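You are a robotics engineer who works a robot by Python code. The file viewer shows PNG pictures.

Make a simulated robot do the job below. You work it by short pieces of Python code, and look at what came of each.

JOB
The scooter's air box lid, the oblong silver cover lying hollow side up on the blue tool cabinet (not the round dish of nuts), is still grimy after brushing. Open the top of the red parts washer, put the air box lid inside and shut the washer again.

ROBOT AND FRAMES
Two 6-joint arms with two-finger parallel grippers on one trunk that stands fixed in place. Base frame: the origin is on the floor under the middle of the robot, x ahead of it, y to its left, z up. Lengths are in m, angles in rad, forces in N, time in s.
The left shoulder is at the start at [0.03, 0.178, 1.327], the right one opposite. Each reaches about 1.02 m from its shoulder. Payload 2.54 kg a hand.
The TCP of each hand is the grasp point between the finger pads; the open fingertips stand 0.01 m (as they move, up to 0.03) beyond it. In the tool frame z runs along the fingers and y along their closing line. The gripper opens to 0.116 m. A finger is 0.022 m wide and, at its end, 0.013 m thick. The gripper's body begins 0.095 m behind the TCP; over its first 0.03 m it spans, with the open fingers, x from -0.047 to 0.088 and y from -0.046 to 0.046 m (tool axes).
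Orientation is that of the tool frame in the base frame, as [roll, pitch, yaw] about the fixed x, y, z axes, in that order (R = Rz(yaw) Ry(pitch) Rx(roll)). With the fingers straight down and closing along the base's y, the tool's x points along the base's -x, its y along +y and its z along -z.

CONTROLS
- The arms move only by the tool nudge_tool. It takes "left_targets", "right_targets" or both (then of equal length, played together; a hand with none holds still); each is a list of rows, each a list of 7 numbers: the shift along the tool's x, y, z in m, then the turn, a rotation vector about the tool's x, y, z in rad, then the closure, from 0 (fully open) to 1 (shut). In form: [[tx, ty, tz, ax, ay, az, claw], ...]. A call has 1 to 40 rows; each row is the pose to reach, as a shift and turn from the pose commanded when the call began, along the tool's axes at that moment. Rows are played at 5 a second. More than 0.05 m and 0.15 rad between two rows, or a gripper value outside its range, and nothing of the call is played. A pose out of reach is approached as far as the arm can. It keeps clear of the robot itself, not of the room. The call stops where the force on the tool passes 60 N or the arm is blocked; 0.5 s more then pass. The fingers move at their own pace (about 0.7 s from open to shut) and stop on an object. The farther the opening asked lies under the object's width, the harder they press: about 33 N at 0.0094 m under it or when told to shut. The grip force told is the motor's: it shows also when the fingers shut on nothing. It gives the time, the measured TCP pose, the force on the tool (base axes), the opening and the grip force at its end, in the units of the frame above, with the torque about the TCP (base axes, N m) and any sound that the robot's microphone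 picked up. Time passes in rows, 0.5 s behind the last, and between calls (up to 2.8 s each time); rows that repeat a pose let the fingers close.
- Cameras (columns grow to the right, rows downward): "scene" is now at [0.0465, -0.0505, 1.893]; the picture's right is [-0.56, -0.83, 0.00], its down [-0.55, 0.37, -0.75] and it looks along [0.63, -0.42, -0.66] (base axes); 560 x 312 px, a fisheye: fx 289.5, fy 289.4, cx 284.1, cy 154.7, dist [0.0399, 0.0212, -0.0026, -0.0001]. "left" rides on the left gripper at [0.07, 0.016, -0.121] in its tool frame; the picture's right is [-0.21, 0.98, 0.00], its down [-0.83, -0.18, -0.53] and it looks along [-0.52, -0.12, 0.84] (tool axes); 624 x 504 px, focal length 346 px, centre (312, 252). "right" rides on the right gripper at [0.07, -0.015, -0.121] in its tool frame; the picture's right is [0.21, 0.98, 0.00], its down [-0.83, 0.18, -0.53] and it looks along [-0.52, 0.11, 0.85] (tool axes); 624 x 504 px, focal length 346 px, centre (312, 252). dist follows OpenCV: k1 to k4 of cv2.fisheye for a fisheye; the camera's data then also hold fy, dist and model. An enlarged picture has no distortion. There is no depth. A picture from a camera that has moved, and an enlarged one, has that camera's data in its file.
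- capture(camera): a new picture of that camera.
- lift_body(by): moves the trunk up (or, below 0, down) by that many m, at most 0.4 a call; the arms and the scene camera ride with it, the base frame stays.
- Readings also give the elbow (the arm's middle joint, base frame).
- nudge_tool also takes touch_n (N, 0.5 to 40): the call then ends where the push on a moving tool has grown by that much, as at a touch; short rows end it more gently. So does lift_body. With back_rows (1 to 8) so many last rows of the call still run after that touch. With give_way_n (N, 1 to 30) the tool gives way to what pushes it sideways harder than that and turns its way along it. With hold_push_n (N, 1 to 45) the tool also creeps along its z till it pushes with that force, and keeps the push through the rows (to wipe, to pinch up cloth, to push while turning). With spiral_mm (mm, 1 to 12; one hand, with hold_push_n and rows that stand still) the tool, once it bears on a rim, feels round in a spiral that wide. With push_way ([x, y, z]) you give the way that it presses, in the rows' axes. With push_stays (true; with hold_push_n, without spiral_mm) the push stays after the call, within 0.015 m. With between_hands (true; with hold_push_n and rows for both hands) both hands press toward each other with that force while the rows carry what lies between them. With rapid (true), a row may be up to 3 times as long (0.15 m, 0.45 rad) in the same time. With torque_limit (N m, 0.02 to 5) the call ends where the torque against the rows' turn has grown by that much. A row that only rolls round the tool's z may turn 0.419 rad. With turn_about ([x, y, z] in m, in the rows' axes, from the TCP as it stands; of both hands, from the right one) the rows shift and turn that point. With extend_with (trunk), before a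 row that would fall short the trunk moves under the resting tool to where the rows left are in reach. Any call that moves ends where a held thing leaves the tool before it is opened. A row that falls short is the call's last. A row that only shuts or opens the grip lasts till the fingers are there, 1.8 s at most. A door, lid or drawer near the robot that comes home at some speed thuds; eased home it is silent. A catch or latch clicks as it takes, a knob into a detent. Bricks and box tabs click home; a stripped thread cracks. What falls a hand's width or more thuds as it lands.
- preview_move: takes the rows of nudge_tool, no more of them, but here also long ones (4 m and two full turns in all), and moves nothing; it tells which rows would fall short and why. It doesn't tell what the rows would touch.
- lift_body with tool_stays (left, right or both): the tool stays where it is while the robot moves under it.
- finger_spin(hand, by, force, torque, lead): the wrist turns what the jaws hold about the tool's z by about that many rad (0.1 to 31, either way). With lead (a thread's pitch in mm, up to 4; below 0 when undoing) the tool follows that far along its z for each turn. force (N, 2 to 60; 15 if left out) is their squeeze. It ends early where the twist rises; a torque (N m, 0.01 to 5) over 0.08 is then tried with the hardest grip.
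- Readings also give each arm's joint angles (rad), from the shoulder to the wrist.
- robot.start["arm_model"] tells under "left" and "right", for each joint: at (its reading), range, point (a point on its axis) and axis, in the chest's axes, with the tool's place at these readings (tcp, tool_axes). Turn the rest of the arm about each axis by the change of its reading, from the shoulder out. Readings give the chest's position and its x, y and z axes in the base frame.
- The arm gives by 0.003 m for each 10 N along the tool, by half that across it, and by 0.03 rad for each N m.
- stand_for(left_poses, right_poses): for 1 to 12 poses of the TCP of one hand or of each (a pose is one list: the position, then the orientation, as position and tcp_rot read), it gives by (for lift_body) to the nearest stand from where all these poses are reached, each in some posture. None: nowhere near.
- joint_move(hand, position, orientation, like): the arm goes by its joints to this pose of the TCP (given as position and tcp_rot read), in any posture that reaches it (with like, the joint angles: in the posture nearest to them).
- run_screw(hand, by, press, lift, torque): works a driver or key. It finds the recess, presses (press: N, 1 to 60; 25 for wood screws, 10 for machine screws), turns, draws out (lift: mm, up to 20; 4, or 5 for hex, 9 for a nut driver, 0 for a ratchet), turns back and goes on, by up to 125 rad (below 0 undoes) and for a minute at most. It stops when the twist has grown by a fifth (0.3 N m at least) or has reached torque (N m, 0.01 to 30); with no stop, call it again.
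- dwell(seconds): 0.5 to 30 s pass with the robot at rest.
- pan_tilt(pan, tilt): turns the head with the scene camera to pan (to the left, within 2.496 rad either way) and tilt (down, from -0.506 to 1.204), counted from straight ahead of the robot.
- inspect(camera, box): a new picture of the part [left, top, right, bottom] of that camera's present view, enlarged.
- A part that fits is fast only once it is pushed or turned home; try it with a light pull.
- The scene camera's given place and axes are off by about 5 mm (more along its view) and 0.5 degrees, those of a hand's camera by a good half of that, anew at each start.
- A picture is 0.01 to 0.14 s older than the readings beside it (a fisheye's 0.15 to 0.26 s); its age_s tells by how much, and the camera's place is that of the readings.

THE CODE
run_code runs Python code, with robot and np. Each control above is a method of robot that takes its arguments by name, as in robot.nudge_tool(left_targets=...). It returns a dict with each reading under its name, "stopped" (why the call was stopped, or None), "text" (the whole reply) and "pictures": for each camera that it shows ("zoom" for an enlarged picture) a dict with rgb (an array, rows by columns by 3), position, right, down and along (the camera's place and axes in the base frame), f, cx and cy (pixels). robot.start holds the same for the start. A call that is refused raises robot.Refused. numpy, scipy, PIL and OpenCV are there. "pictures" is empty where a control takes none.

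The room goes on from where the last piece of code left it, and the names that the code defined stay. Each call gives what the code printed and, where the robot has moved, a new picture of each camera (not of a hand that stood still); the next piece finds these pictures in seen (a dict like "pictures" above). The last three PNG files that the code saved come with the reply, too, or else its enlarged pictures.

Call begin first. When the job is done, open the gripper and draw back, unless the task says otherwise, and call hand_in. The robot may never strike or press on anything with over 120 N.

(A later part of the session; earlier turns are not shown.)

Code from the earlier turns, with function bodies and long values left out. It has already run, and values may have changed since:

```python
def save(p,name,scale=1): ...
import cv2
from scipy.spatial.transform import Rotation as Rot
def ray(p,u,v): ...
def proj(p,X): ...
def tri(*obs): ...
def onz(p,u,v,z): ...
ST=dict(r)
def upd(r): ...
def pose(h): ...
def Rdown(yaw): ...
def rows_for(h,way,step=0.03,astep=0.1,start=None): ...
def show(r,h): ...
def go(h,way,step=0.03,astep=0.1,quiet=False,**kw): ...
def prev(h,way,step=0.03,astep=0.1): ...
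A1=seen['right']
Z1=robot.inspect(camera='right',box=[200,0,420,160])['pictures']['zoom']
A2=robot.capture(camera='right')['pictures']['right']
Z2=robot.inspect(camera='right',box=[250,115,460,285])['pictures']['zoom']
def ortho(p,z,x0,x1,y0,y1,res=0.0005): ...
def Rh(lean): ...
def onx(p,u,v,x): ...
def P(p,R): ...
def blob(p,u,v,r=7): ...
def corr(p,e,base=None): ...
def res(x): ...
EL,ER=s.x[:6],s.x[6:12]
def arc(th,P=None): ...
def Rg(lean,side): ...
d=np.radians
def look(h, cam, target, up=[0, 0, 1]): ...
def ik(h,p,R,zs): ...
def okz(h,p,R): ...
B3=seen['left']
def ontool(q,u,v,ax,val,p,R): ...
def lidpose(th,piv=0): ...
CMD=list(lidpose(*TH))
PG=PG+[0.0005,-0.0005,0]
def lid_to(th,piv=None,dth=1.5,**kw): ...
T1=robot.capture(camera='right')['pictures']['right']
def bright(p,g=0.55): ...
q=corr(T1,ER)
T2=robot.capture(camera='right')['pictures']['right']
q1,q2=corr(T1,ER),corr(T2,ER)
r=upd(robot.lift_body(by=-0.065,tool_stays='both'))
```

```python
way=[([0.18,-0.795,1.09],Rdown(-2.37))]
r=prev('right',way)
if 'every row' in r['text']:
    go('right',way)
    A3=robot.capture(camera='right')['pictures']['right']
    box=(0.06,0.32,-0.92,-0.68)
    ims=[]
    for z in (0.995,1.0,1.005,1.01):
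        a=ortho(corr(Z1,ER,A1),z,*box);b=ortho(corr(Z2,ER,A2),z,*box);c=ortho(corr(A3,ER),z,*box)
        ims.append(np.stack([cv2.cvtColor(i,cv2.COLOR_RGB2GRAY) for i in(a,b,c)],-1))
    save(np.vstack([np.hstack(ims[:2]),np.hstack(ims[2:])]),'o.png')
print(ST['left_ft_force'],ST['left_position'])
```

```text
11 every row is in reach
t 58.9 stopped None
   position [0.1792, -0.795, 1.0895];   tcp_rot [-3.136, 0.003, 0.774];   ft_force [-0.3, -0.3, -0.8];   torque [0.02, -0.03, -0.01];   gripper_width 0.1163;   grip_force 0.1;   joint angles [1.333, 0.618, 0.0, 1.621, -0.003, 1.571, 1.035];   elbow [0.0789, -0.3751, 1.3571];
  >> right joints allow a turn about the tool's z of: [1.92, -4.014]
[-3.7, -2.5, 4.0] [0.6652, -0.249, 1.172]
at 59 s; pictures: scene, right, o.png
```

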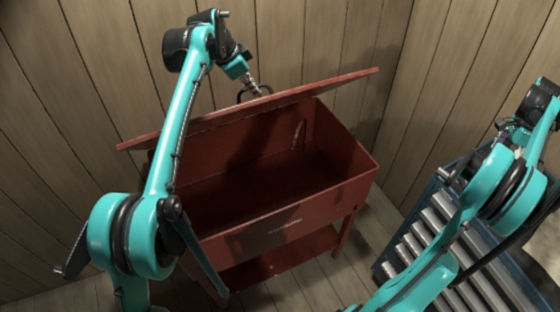

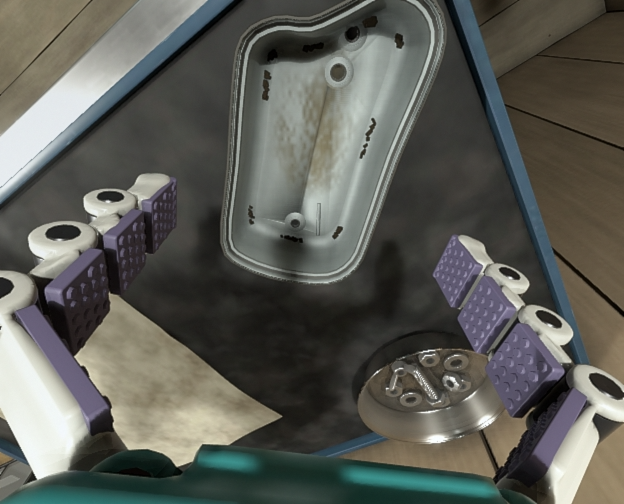

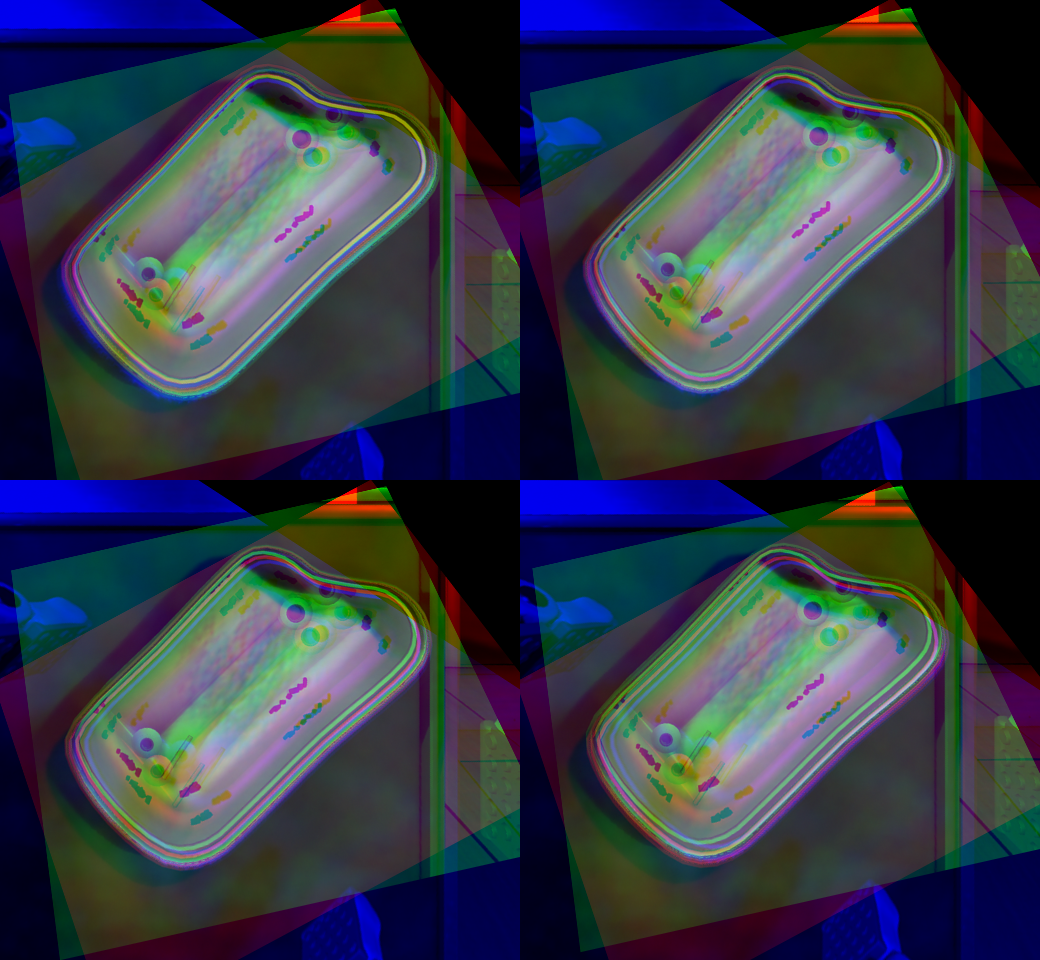

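```python
q=corr(A3,ER);p,R=pose('right')
def intool(X): return R.inv().apply(X-p)
for uv in [(235,60),(231,110),(228,160),(222,210),(219,245),(445,45),(423,105),(402,160),(382,215),(364,258),(290,282),(310,17)]:
    print(uv,intool(onz(q,*uv,1.0)))
print('tips',ontool(q,176,178,0,0.011,p,R),ontool(q,453,235,0,0.011,p,R),ontool(q,176,220,0,-0.011,p,R),ontool(q,433,274,0,-0.011,p,R))
# ortho in tool axes
def ortho_t(q,z,p,R,w=0.13,res=0.0004):
    a=np.arange(-w,w,res);Yt,Xt=np.meshgrid(a,-a)
    W=p+R.apply(np.stack([Xt.ravel(),Yt.ravel(),0*Xt.ravel()],1));W[:,2]=z
    D=W-q['position'];al=D@q['along'];u=q['cx']+q['f']*(D@q['right'])/al;v=q['cy']+q['f']*(D@q['down'])/al
    im=cv2.remap(q['rgb'],(u-0.5).reshape(Xt.shape).astype(np.float32),(v-0.5).reshape(Xt.shape).astype(np.float32),cv2.INTER_LINEAR)
    c=int(w/res)
    for s in(-1,1): cv2.rectangle(im,(c+s*int(0.058/res),c-27),(c+s*int(0.071/res),c+27),(255,0,0),1)
    cv2.drawMarker(im,(c,c),(255,0,0))
    return im
save(ortho_t(q,1.0,p,R),'o.png')
```

```text
(235, 60) [ 0.0496 -0.0528  0.0896]
(231, 110) [ 0.0242 -0.0525  0.0897]
(228, 160) [-0.0052 -0.0515  0.0898]
(222, 210) [-0.0399 -0.0523  0.0899]
(219, 245) [-0.0678 -0.0522  0.09  ]
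(445, 45) [0.0804 0.053  0.089 ]
(423, 105) [0.0506 0.053  0.0891]
(402, 160) [0.0183 0.0526 0.0892]
(382, 215) [-0.02    0.0527  0.0893]
(364, 258) [-0.0557  0.0512  0.0894]
(290, 282) [-0.0889  0.003   0.0898]
(310, 17) [ 0.0768 -0.018   0.0894]
tips [ 0.011  -0.0576  0.0114] [0.011  0.0605 0.0111] [-0.011  -0.059   0.0166] [-0.011   0.0609  0.0121]
at 59 s; pictures: o.png
```

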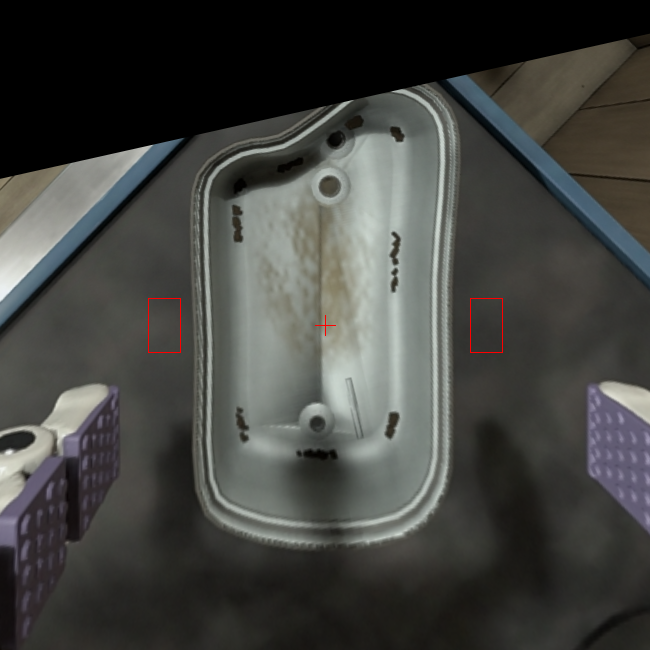

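```python
tgt=p+R.apply([0.002,-0.001,0]);RP=Rdown(-2.37)
go('right',[([tgt[0],tgt[1],1.025],RP)],step=0.02)
go('right',[([tgt[0],tgt[1],0.991],RP)],step=0.008,touch_n=3)
```

```text
t 60.2 stopped None
   position [0.1781, -0.7917, 1.0263];   tcp_rot [3.14, 0.001, 0.764];   ft_force [-0.4, 1.0, -0.5];   torque [-0.02, 0.02, -0.02];   gripper_width 0.1163;   grip_force 0.0;   joint angles [1.333, 0.634, 0.0, 1.808, 0.002, 1.564, 1.042];   elbow [0.0792, -0.3808, 1.3497];
  >> right joints allow a turn about the tool's z of: [1.92, -4.014]
t 62.3 stopped None
   position [0.1809, -0.7944, 0.9905];   tcp_rot [3.141, 0.0, 0.774];   ft_force [0.6, 0.9, 0.9];   torque [0.03, 0.0, 0.0];   gripper_width 0.1163;   grip_force 0.1;   joint angles [1.332, 0.67, 0.0, 1.899, 0.002, 1.566, 1.035];   elbow [0.0808, -0.3914, 1.3453];
  >> right joints allow a turn about the tool's z of: [1.92, -4.014]
at 62 s; pictures: scene, right
```

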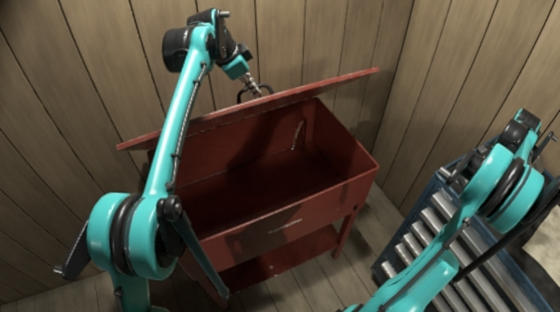

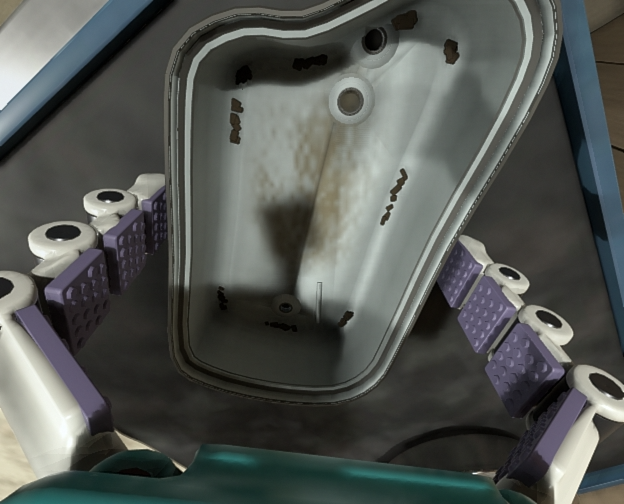

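```python
go('right',[(None,None,0.08),(None,None,0.14),(None,None,0.21),(None,None,0.21),(None,None,0.21),(None,None,0.21)])
G1=robot.capture(camera='right')['pictures']['right'];save(G1,'g1.png')
if ST['right_gripper_width']>0.095 and ST['right_grip_force']>10:
    p,R=pose('right')
    go('right',[(p+[0,0,0.01],None),(p+[0,0,0.05],None)],step=0.015)
    r=upd(robot.dwell(seconds=1));show(r,'right')
```

```text
t 64.1 stopped None
   position [0.1811, -0.7933, 0.9893];   tcp_rot [-3.141, 0.0, 0.774];   ft_force [0.0, -0.4, -0.2];   torque [-0.02, -0.07, 0.03];   gripper_width 0.1033;   grip_force 31.1;   joint angles [1.332, 0.674, 0.0, 1.895, 0.002, 1.567, 1.037];   elbow [0.0811, -0.3921, 1.3453];
  >> right joints allow a turn about the tool's z of: [1.92, -4.014]
t 65.5 stopped None
   position [0.1824, -0.7929, 1.0399];   tcp_rot [-3.141, 0.0, 0.774];   ft_force [0.3, -0.1, -1.9];   torque [0.01, -0.04, -0.02];   gripper_width 0.1033;   grip_force 31.7;   joint angles [1.33, 0.634, 0.0, 1.768, 0.0, 1.569, 1.038];   elbow [0.0786, -0.3809, 1.3498];
  >> right joints allow a turn about the tool's z of: [1.92, -4.014]
t 66.5 stopped None
   position [0.1822, -0.7929, 1.04];   tcp_rot [-3.141, 0.0, 0.774];   ft_force [-1.4, -0.3, -2.3];   torque [-0.02, 0.03, 0.01];   gripper_width 0.1033;   grip_force 31.7;   joint angles [1.33, 0.634, 0.0, 1.768, 0.0, 1.569, 1.038];   elbow [0.0786, -0.3809, 1.3498];
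at 67 s; pictures: scene, right, g1.png
```

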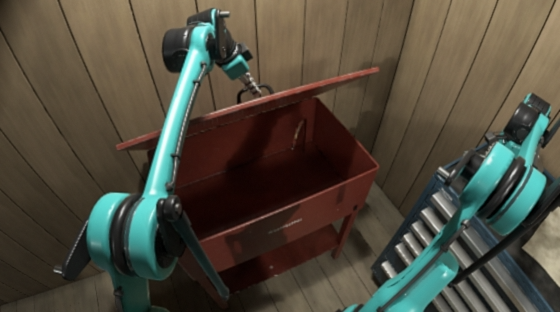

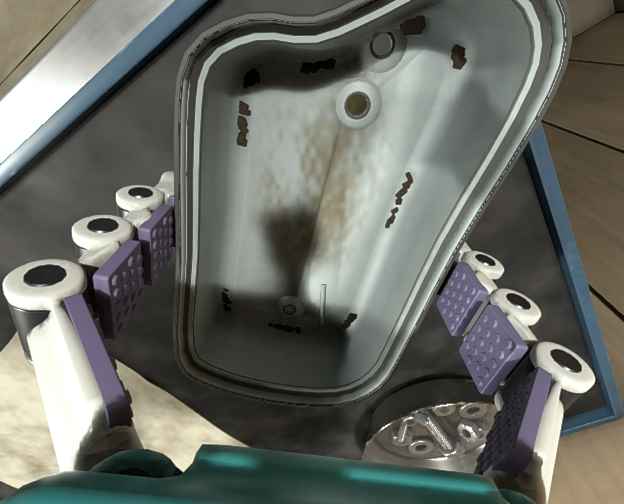

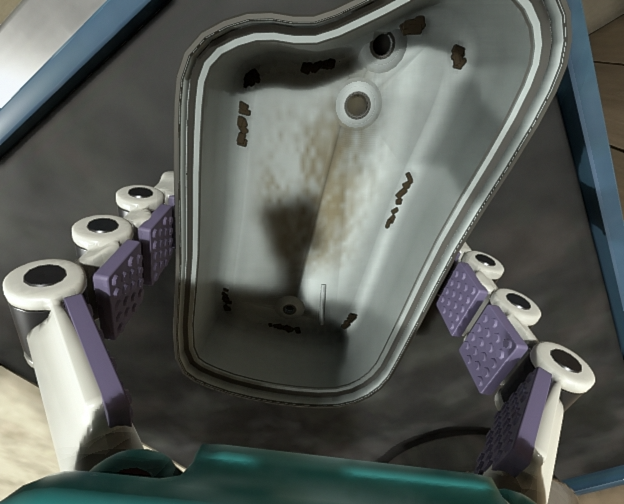

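```python
def Rr(l,yaw=-np.pi/2): return Rot.from_euler('y',-d(l))*Rdown(yaw)
w1=[([0.21,-0.76,1.07],Rdown(-2.3)),([0.34,-0.57,1.06],Rdown(-1.9)),([0.45,-0.40,1.01],Rr(12))]
w2=[([0.535,-0.38,0.955],Rr(20)),([0.595,-0.37,0.865],Rr(19)),([0.625,-0.37,0.78],Rr(12)),([0.64,-0.37,0.66],Rr(0)),([0.64,-0.37,0.60],Rr(0))]
r=prev('right',w1+w2,step=0.045)
if 'every row' in r['text']: go('right',w1,step=0.025,astep=0.07)
print(ST['left_ft_force'],ST['left_position'])
```

```text
27 every row is in reach
t 71.5 stopped None
   position [0.4491, -0.4002, 1.0095];   tcp_rot [2.928, 0.0, 1.572];   ft_force [-0.6, 0.2, -0.8];   torque [-0.02, -0.01, 0.01];   gripper_width 0.1033;   grip_force 31.5;   joint angles [0.545, 0.127, 0.0, 2.103, 0.11, 1.386, 1.014];   elbow [0.068, -0.2005, 1.4189];
  >> right joints allow a turn about the tool's z of: [1.92, -4.014]
[-5.1, -1.8, 3.8] [0.6651, -0.249, 1.1719]
at 71 s; pictures: scene, right
```

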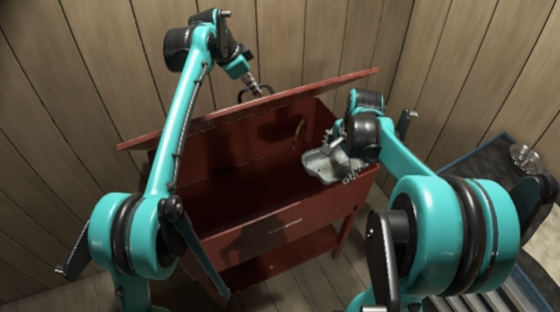

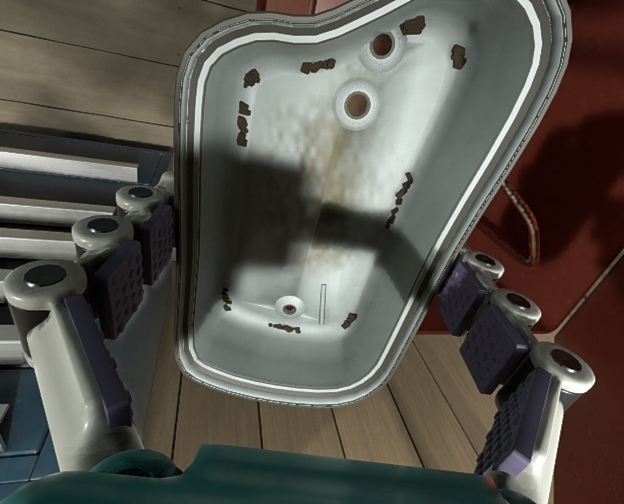

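```python
S=seen['scene'];p,R=pose('right');zt=R.apply([0,0,1]);w=p-0.245*zt
ZS=robot.inspect(camera='scene',box=[280,60,440,200])['pictures']['zoom']
im=ZS['rgb'].copy()
for X,c in [(p,(255,0,0)),(w,(255,255,0)),(w-0.05*zt,(0,255,0)),(w-0.1*zt,(0,0,255)),(w+[0.05,0,0],(255,0,255)),([0.593,-0.4,1.183],(255,255,255)),([0.593,-0.62,1.183],(255,255,255)),([0.457,-0.62,0.862],(255,255,255))]:
    u,v=proj(ZS,X);cv2.circle(im,(int(u),int(v)),4,c,-1)
save(im,'o.png',1.5)
```

```text
at 71 s; pictures: o.png
```

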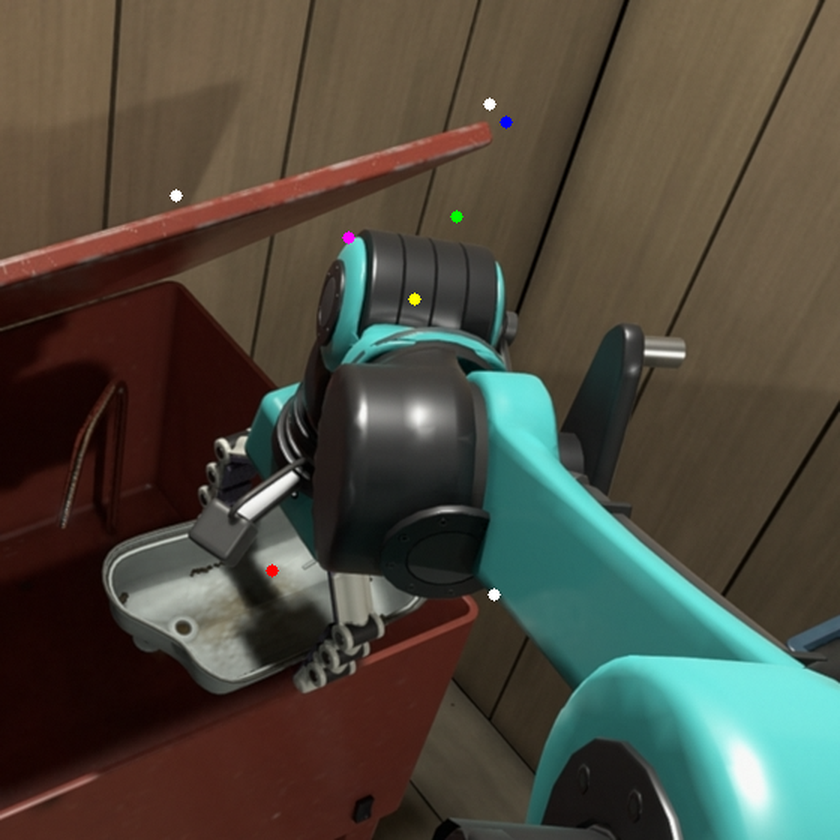

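```python
rad=w-[0.03,-0.178,0];rad[2]=0;rad/=np.linalg.norm(rad)
for k in (0.1,0.13,0.15,0.17):
    print(k,proj(ZS,w-k*rad)*1.5,proj(ZS,w-k*rad+[0,0,0.045])*1.5,proj(ZS,w-k*rad-[0,0,0.045])*1.5)
for x in (0.64,0.65,0.66):
    print(x,[ik('right',[x,y,0.605],Rr(0),1.066)[1].round(3) for y in(-0.3,-0.34,-0.37)])
go('right',[([0.535,-0.37,0.955],Rr(18)),([0.595,-0.35,0.87],Rr(17))],step=0.015,astep=0.07,touch_n=8)
print(ST['left_ft_force'],ST['left_position'])
```

```text
0.1 [439.4574 458.5719] [468.2209 371.162 ] [414.1684 535.4229]
0.13 [448.2421 514.6519] [478.8281 427.6261] [421.4849 590.7837]
0.15 [454.4866 554.5165] [486.4027 467.9472] [426.6651 629.98  ]
0.17 [461.0714 596.5524] [494.4211 510.6307] [432.1089 671.1708]
0.64 [np.float64(1.402), np.float64(1.417), np.float64(1.432)]
0.65 [np.float64(1.418), np.float64(1.434), np.float64(1.45)]
0.66 [np.float64(1.436), np.float64(1.453), np.float64(1.47)]
t 80.5 stopped None
   position [0.5946, -0.3502, 0.8713];   tcp_rot [2.841, -0.001, 1.572];   ft_force [-0.4, 0.3, -2.5];   torque [0.01, 0.01, 0.03];   gripper_width 0.1033;   grip_force 32.0;   joint angles [0.335, 0.616, 0.0, 2.426, 0.103, 1.285, 1.22];   elbow [0.2248, -0.2453, 1.3562];
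  >> right joints allow a turn about the tool's z of: [1.745, -4.189]
[-4.7, -1.9, 3.2] [0.6651, -0.249, 1.1719]
at 80 s; pictures: scene, right
```

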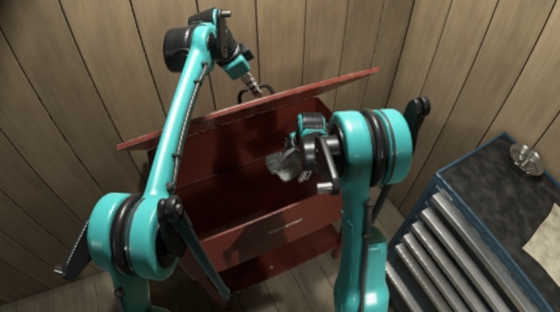

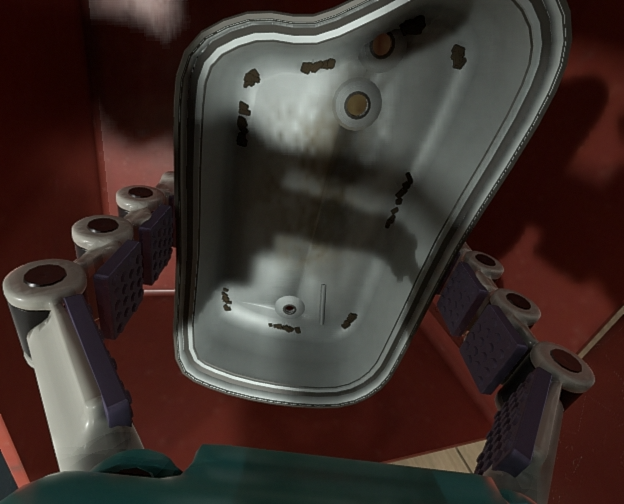

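```python
way=[([0.625,-0.325,0.79],Rr(10)),([0.65,-0.315,0.70],Rr(1)),([0.652,-0.315,0.67],Rr(0))]
r=prev('right',way+[([0.652,-0.315,0.595],Rr(0))],step=0.02)
if 'every row' in r['text']: go('right',way,step=0.015,astep=0.07,touch_n=6)
print(ST['left_ft_force'],ST['left_position'],ST['chest position'])
```

```text
16 every row is in reach
t 89.8 stopped None
   position [0.6512, -0.315, 0.67];   tcp_rot [-3.136, 0.0, 1.569];   ft_force [-0.5, 0.4, -2.4];   torque [-0.03, 0.0, 0.02];   gripper_width 0.1033;   grip_force 31.5;   joint angles [0.215, 1.253, 0.0, 2.485, -0.002, 1.573, 1.358];   elbow [0.3587, -0.2541, 1.1783];
  >> right joints allow a turn about the tool's z of: [1.571, -4.363]
[-4.8, -0.7, 4.6] [0.6652, -0.249, 1.172] [0.0033, -0.0026, 1.0667]
at 90 s; pictures: scene, right
```

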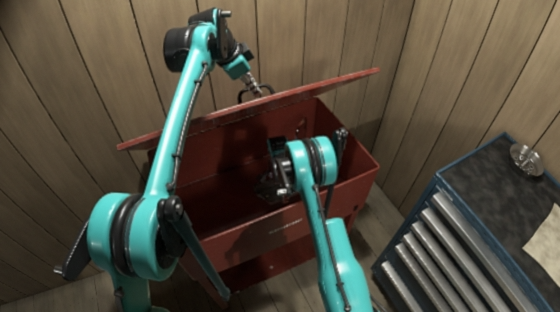

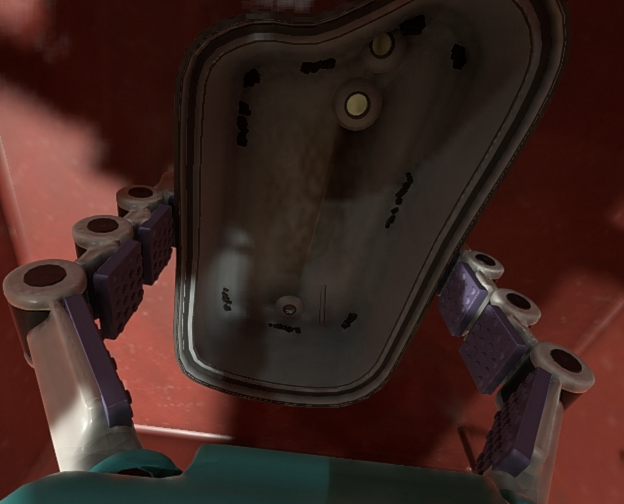

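```python
go('right',[([0.652,-0.315,0.635],Rr(0))],step=0.005,touch_n=3)
if not ST['stopped']: go('right',[([0.652,-0.315,0.597],Rr(0))],step=0.002,touch_n=3)
r=upd(robot.dwell(seconds=1));show(r,'right');print(ST['left_ft_force'],ST['left_position'],ST['chest position'])
```

```text
t 92.0 stopped None
   position [0.6526, -0.3159, 0.6337];   tcp_rot [-3.136, 0.0, 1.569];   ft_force [-0.6, -0.3, -2.6];   torque [0.01, -0.01, 0.02];   gripper_width 0.1033;   grip_force 32.1;   joint angles [0.215, 1.34, 0.0, 2.515, -0.002, 1.573, 1.358];   elbow [0.366, -0.2486, 1.1484];
  >> right joints allow a turn about the tool's z of: [1.571, -4.363]
t 94.7 stopped stopped in row 11 (right hand): the force on the tool changed by as much as was asked; the commanded pose now lies on the row's line, as far along as the tool got
   position [0.6515, -0.3142, 0.6178];   tcp_rot [-3.141, 0.002, 1.568];   ft_force [-1.3, -0.2, 0.2];   torque [0.01, 0.09, -0.05];   gripper_width 0.1033;   grip_force 31.6;   joint angles [0.213, 1.375, 0.0, 2.534, -0.002, 1.566, 1.36];   elbow [0.3667, -0.2506, 1.1327];
  >> right joints allow a turn about the tool's z of: [1.571, -4.363]
  >> stopped in row 11 (right hand): the force on the tool changed by as much as was asked; the commanded pose now lies on the row's line, as far along as the tool got
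t 95.7 stopped None
   position [0.6513, -0.3144, 0.6178];   tcp_rot [-3.141, 0.002, 1.568];   ft_force [1.0, 0.0, -0.9];   torque [0.01, 0.07, -0.01];   gripper_width 0.1033;   grip_force 31.7;   joint angles [0.213, 1.375, 0.0, 2.536, -0.002, 1.566, 1.36];   elbow [0.3677, -0.2502, 1.1377];
[-0.1, -1.5, -0.3] [0.6657, -0.249, 1.1723] [0.0054, -0.0013, 1.0659]
at 96 s; pictures: scene, right
```

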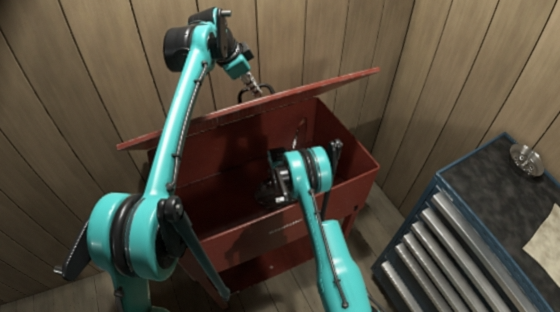

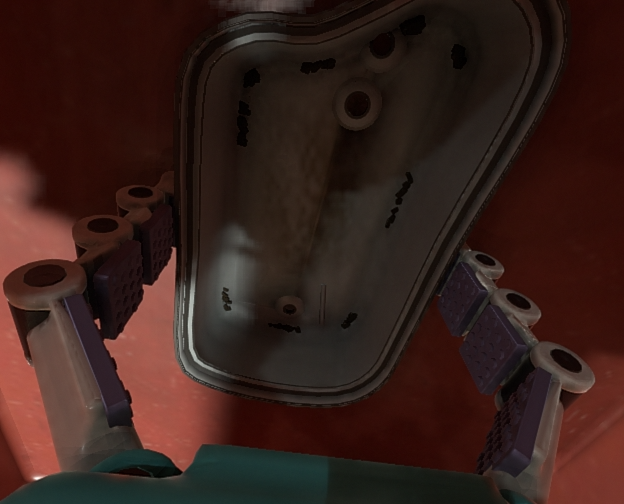

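```python
go('right',[(None,None,0.12),(None,None,0.06),(None,None,0.0),(None,None,0.0),(None,None,0.0)])
G2=robot.capture(camera='right')['pictures']['right'];save(bright(G2),'g1.png')
p,R=pose('right')
go('right',[(p+[0,0,0.035],None),([0.65,-0.315,0.71],Rr(1))],step=0.01,touch_n=4)
```

```text
t 97.8 stopped None
   position [0.6535, -0.3148, 0.6176];   tcp_rot [-3.139, 0.0, 1.568];   ft_force [-0.6, -0.3, 0.6];   torque [0.02, 0.0, -0.04];   gripper_width 0.1162;   grip_force 0.1;   joint angles [0.213, 1.377, 0.0, 2.531, -0.002, 1.567, 1.36];   elbow [0.3702, -0.2515, 1.1355];
  >> right joints allow a turn about the tool's z of: [1.571, -4.363]
t 102.1 stopped None
   position [0.648, -0.3154, 0.7111];   tcp_rot [3.118, 0.0, 1.578];   ft_force [0.9, -0.4, 0.0];   torque [-0.01, 0.03, -0.01];   gripper_width 0.1162;   grip_force 0.1;   joint angles [0.218, 1.136, 0.0, 2.473, 0.003, 1.543, 1.346];   elbow [0.3419, -0.2479, 1.2147];
  >> right joints allow a turn about the tool's z of: [1.571, -4.363]
at 102 s; pictures: scene, right, g1.png
```

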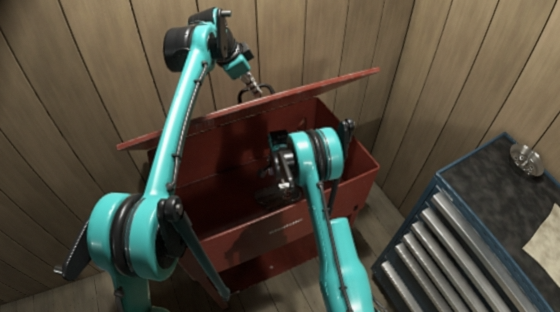

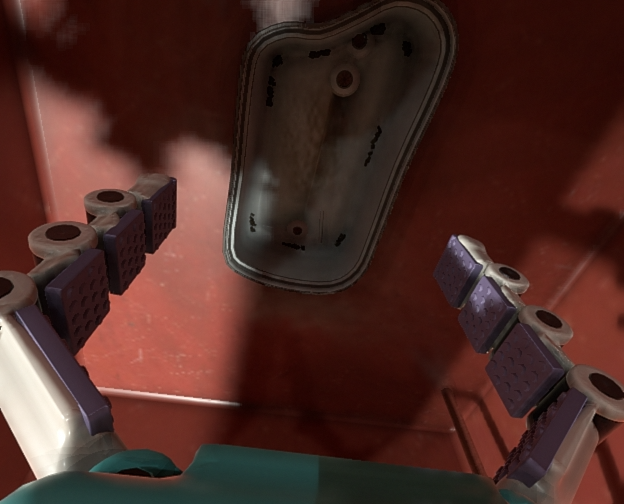

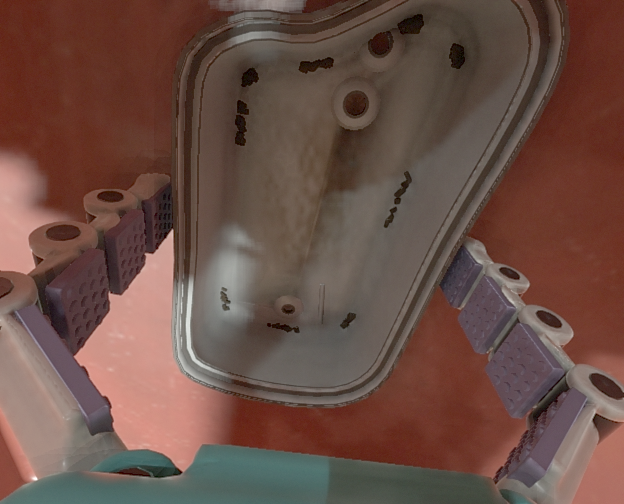

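```python
go('right',[([0.627,-0.325,0.79],Rr(10)),([0.597,-0.35,0.87],Rr(17)),([0.535,-0.37,0.96],Rr(18)),([0.45,-0.40,1.01],Rr(12))],step=0.015,astep=0.07,touch_n=8)
if not ST['stopped']:
    go('right',[([0.30,-0.52,1.12],Rdown(-1.3))],step=0.025)
ZS=robot.inspect(camera='scene',box=[150,70,400,260])['pictures']['zoom'];save(bright(ZS,0.6),'o.png',1.3)
print(ST['left_ft_force'],ST['left_position'],ST['chest position'])
```

```text
t 118.0 stopped None
   position [0.452, -0.4006, 1.0091];   tcp_rot [2.93, 0.001, 1.567];   ft_force [-0.4, -1.1, 0.0];   torque [0.01, -0.02, -0.03];   gripper_width 0.1162;   grip_force 0.1;   joint angles [0.539, 0.127, 0.0, 2.105, 0.11, 1.384, 1.023];   elbow [0.0674, -0.2002, 1.416];
  >> right joints allow a turn about the tool's z of: [1.92, -4.014]
t 120.5 stopped None
   position [0.2981, -0.5172, 1.1197];   tcp_rot [-3.14, -0.004, 1.845];   ft_force [-0.4, -0.3, -0.7];   torque [-0.03, -0.01, -0.01];   gripper_width 0.1162;   grip_force 0.0;   joint angles [0.904, 0.019, 0.0, 1.73, 0.0, 1.571, 0.393];   elbow [0.0355, -0.1834, 1.4198];
  >> right joints allow a turn about the tool's z of: [2.618, -3.316]
[-1.0, -1.6, -0.8] [0.6654, -0.249, 1.1721] [0.0035, -0.0024, 1.0647]
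at 121 s; pictures: scene, right, o.png
```

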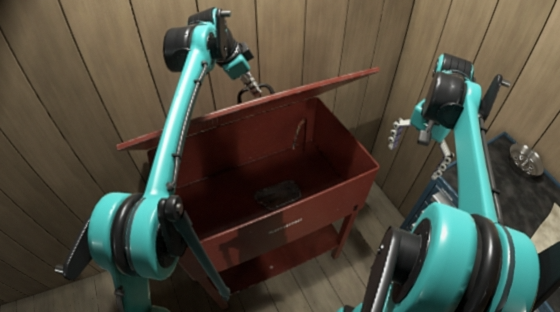

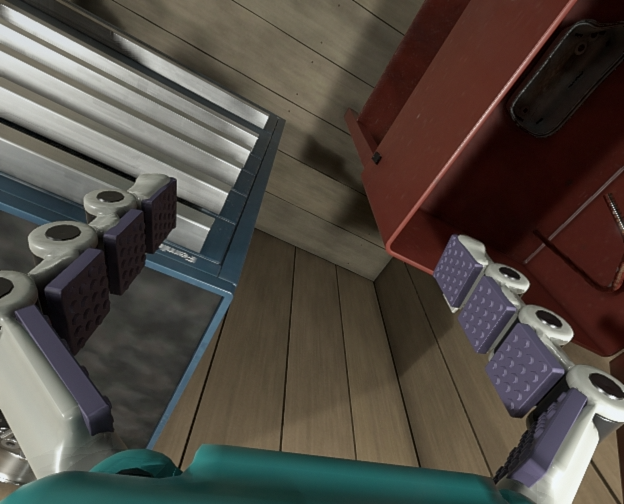

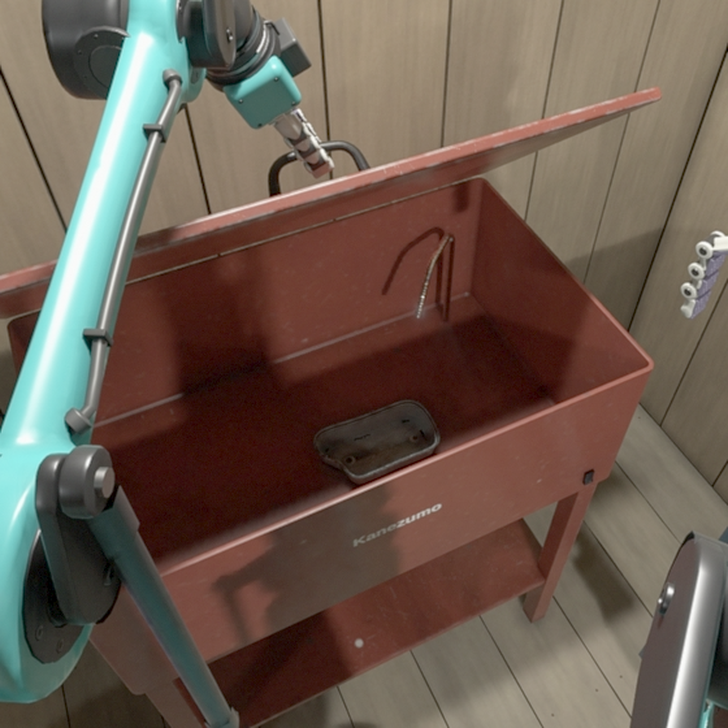

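```python
CMD[:]=pose('left')
lid_to(25,4,touch_n=20)
```

```text
t 126.4 stopped None
   position [0.5764, -0.2489, 1.0739];   tcp_rot [2.735, 0.404, 1.393];   ft_force [0.7, 3.8, 0.1];   torque [0.11, -0.09, -0.1];   gripper_width 0.0122;   grip_force 32.7;   joint angles [-0.606, 0.449, 0.0, 1.885, 0.188, 1.033, -1.108];   elbow [0.1587, 0.0915, 1.3842];
  >> left joints allow a turn about the tool's z of: [1.92, -4.014]
  angle 25.040141591199294 radius 0.3906765541979708 0.39069911696854404 cmd [ 0.5762 -0.2498  1.0737] [2.7421 0.4067 1.4009]
  F radial -0.5281350973917023 tang 0.47018434565929257
at 126 s; pictures: scene, left
```

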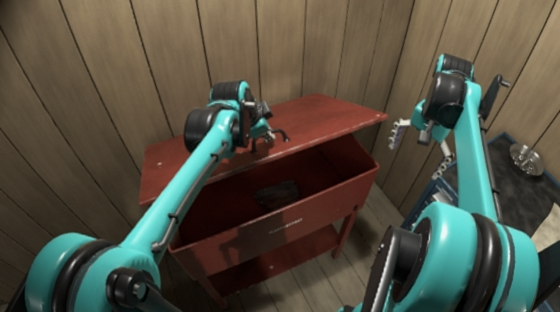

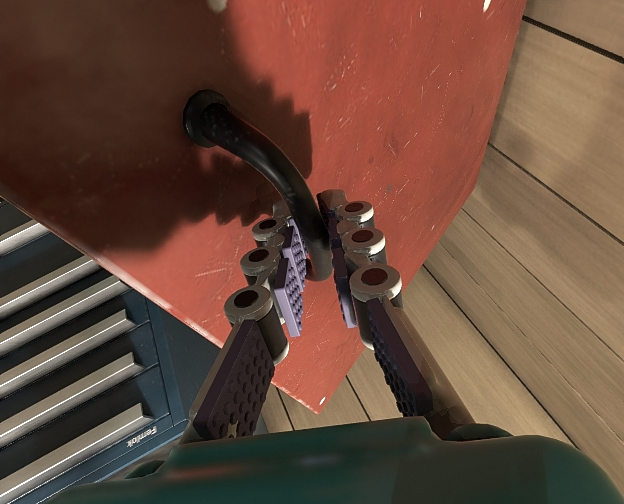

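```python
lid_to(3,0,touch_n=15)
if not ST['stopped']:
    lid_to(-0.8,0,dth=0.25,touch_n=6)
r=upd(robot.dwell(seconds=1));show(r,'left');print(PG)
```

```text
t 132.9 stopped None
   position [0.5193, -0.2482, 0.938];   tcp_rot [2.411, 0.337, 1.278];   ft_force [2.4, 4.8, -0.2];   torque [0.02, -0.09, -0.05];   gripper_width 0.0122;   grip_force 31.8;   joint angles [-0.744, 0.525, 0.0, 2.496, -0.103, 0.782, -0.948];   elbow [0.1591, 0.0583, 1.3745];
  >> left joints allow a turn about the tool's z of: [2.094, -3.84]
  angle 3.2995831583581974 radius 0.3909722368659954 0.39069911696854404 cmd [ 0.5192 -0.2498  0.9359] [2.4138 0.3344 1.281 ]
  F radial -2.390144137831174 tang 0.29531508662998357
t 136.8 stopped stopped in row 16 (left hand): the force on the tool changed by as much as was asked; the commanded pose now lies on the row's line, as far along as the tool got
   position [0.5159, -0.249, 0.9142];   tcp_rot [2.349, 0.319, 1.26];   ft_force [2.3, 4.7, -3.3];   torque [-0.02, -0.04, -0.08];   gripper_width 0.0122;   grip_force 32.2;   joint angles [-0.764, 0.59, 0.0, 2.606, -0.171, 0.742, -0.908];   elbow [0.1745, 0.0407, 1.3642];
  >> left joints allow a turn about the tool's z of: [2.094, -3.84]
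  >> stopped in row 16 (left hand): the force on the tool changed by as much as was asked; the commanded pose now lies on the row's line, as far along as the tool got
  angle -0.22585569932877825 radius 0.3901687455447963 0.39069911696854404 cmd [ 0.5148 -0.2498  0.9104] [2.347  0.3148 1.2596]
  F radial -2.751348005850842 tang -2.934294489430226
t 137.8 stopped None
   position [0.5159, -0.249, 0.9144];   tcp_rot [2.35, 0.317, 1.261];   ft_force [2.9, 7.0, -3.0];   torque [-0.04, -0.02, -0.09];   gripper_width 0.0122;   grip_force 32.3;   joint angles [-0.766, 0.59, 0.0, 2.606, -0.173, 0.742, -0.906];   elbow [0.1745, 0.0407, 1.3642];
[ 0.5156 -0.2498  0.9158]
at 138 s; pictures: scene, left
```

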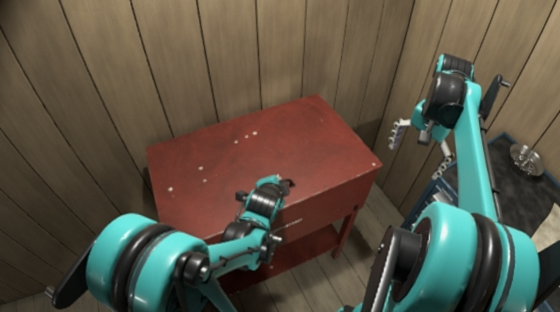

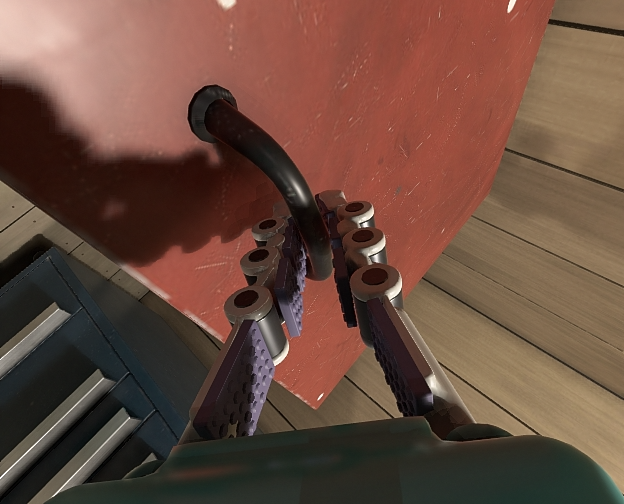

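```python
go('left',[(None,None,0.86),(None,None,0.8),(None,None,0.74),(None,None,0.74),(None,None,0.74)])
p,R=pose('left');zt=R.apply([0,0,1])
go('left',[(p-0.06*zt,None,0.74)],step=0.006,touch_n=4)
```

```text
t 140.7 stopped None
   position [0.5156, -0.2486, 0.9144];   tcp_rot [2.354, 0.317, 1.262];   ft_force [1.1, -0.2, -0.4];   torque [0.0, -0.01, 0.02];   gripper_width 0.0296;   grip_force 0.0;   joint angles [-0.763, 0.588, 0.0, 2.604, -0.169, 0.745, -0.909];   elbow [0.1739, 0.041, 1.3614];
  >> left joints allow a turn about the tool's z of: [2.094, -3.84]
t 143.8 stopped None
   position [0.4794, -0.2255, 0.9549];   tcp_rot [2.354, 0.317, 1.262];   ft_force [0.5, 0.5, -0.1];   torque [0.02, 0.03, -0.03];   gripper_width 0.0296;   grip_force 0.0;   joint angles [-0.785, 0.403, 0.0, 2.55, -0.192, 0.749, -0.878];   elbow [0.129, 0.0818, 1.3931];
  >> left joints allow a turn about the tool's z of: [2.094, -3.84]
at 144 s; pictures: scene, left
```

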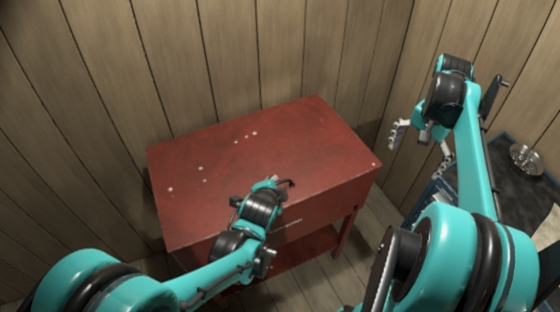

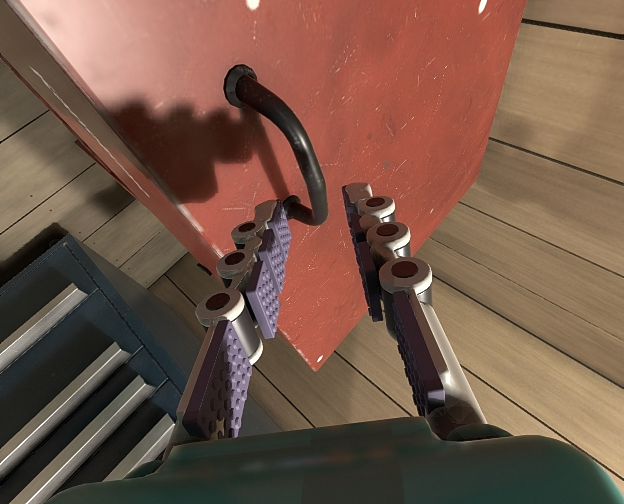

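```python
q=corr(seen['left'],EL)
for n,X,uv in [('footL',[0.5155,-0.2003,0.8727],(240,86)),('footR',[0.5152,-0.299,0.8734],(290,209)),('dot',[0.4704,-0.5949,0.8717],(319,360))]: print(n,proj(q,X),uv)
print(blob(q,319,360),blob(B3,321,361),proj(corr(B3,EL),[0.4704,-0.5949,0.8717]))
way=[([0.45,-0.15,1.05],Rg(d(25),d(10)),0.74),([0.42,0.08,1.15],Rdown(-0.8),0.0)]
r=prev('left',way)
if 'every row' in r['text']: go('left',way)
r=upd(robot.dwell(seconds=2))
ZS=robot.inspect(camera='scene',box=[130,70,400,290])['pictures']['zoom'];save(bright(ZS,0.7),'o.png',1.3)
Rr_=robot.capture(camera='right')['pictures']['right'];save(Rr_,'r.png')
```

```text
footL [243.0329  86.5272] (240, 86)
footR [291.8007 209.1441] (290, 209)
dot [321.3791 360.3906] (319, 360)
(np.float64(319.96511989731414), np.float64(358.9553764172777)) (np.float64(320.6718444322717), np.float64(360.74477658658736)) [320.6785 361.2876]
15 every row is in reach
t 147.4 stopped None
   position [0.4179, 0.0807, 1.1497];   tcp_rot [3.141, 0.006, 2.343];   ft_force [0.1, 0.0, 0.7];   torque [-0.02, -0.01, -0.01];   gripper_width 0.1156;   grip_force 0.0;   joint angles [-0.239, -0.082, 0.0, 1.639, 0.005, 1.564, -0.56];   elbow [0.0035, 0.1854, 1.4191];
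  >> left joints allow a turn about the tool's z of: [2.443, -3.491]
at 149 s; pictures: scene, left, o.png, r.png
```

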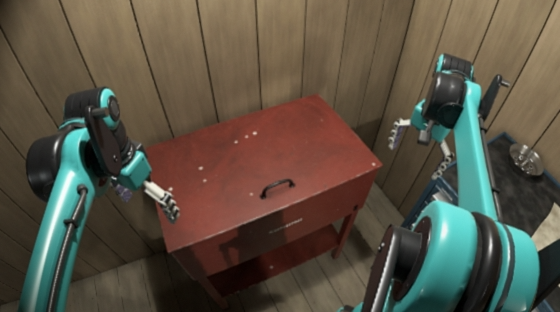

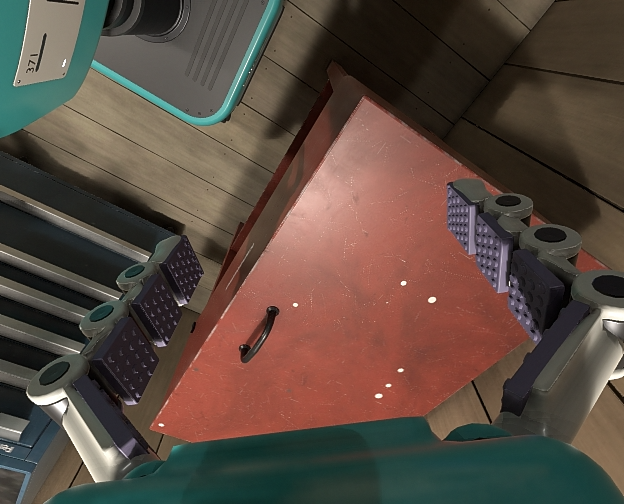

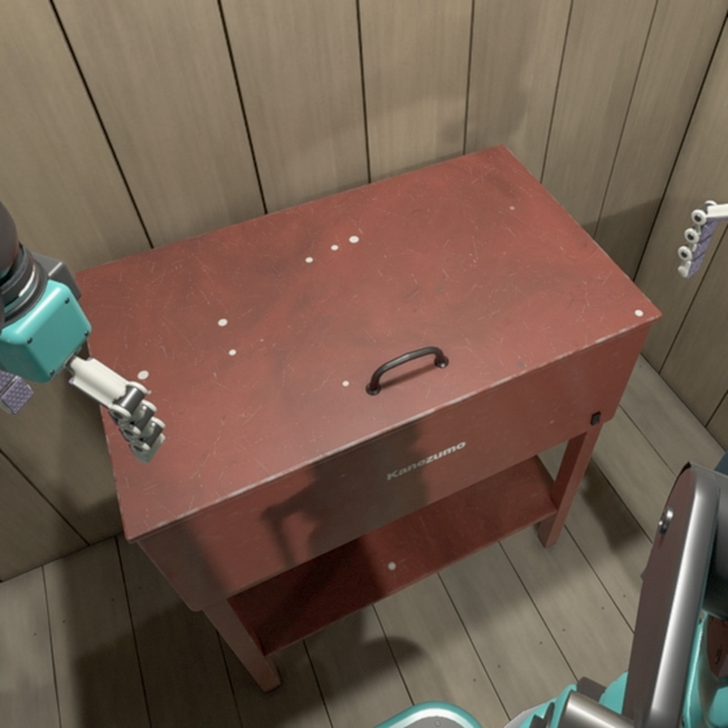

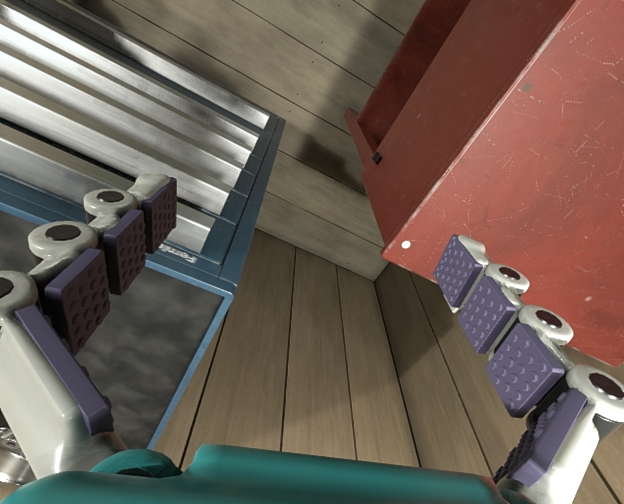

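Request:
hand_in()

```text
Handed in.
```

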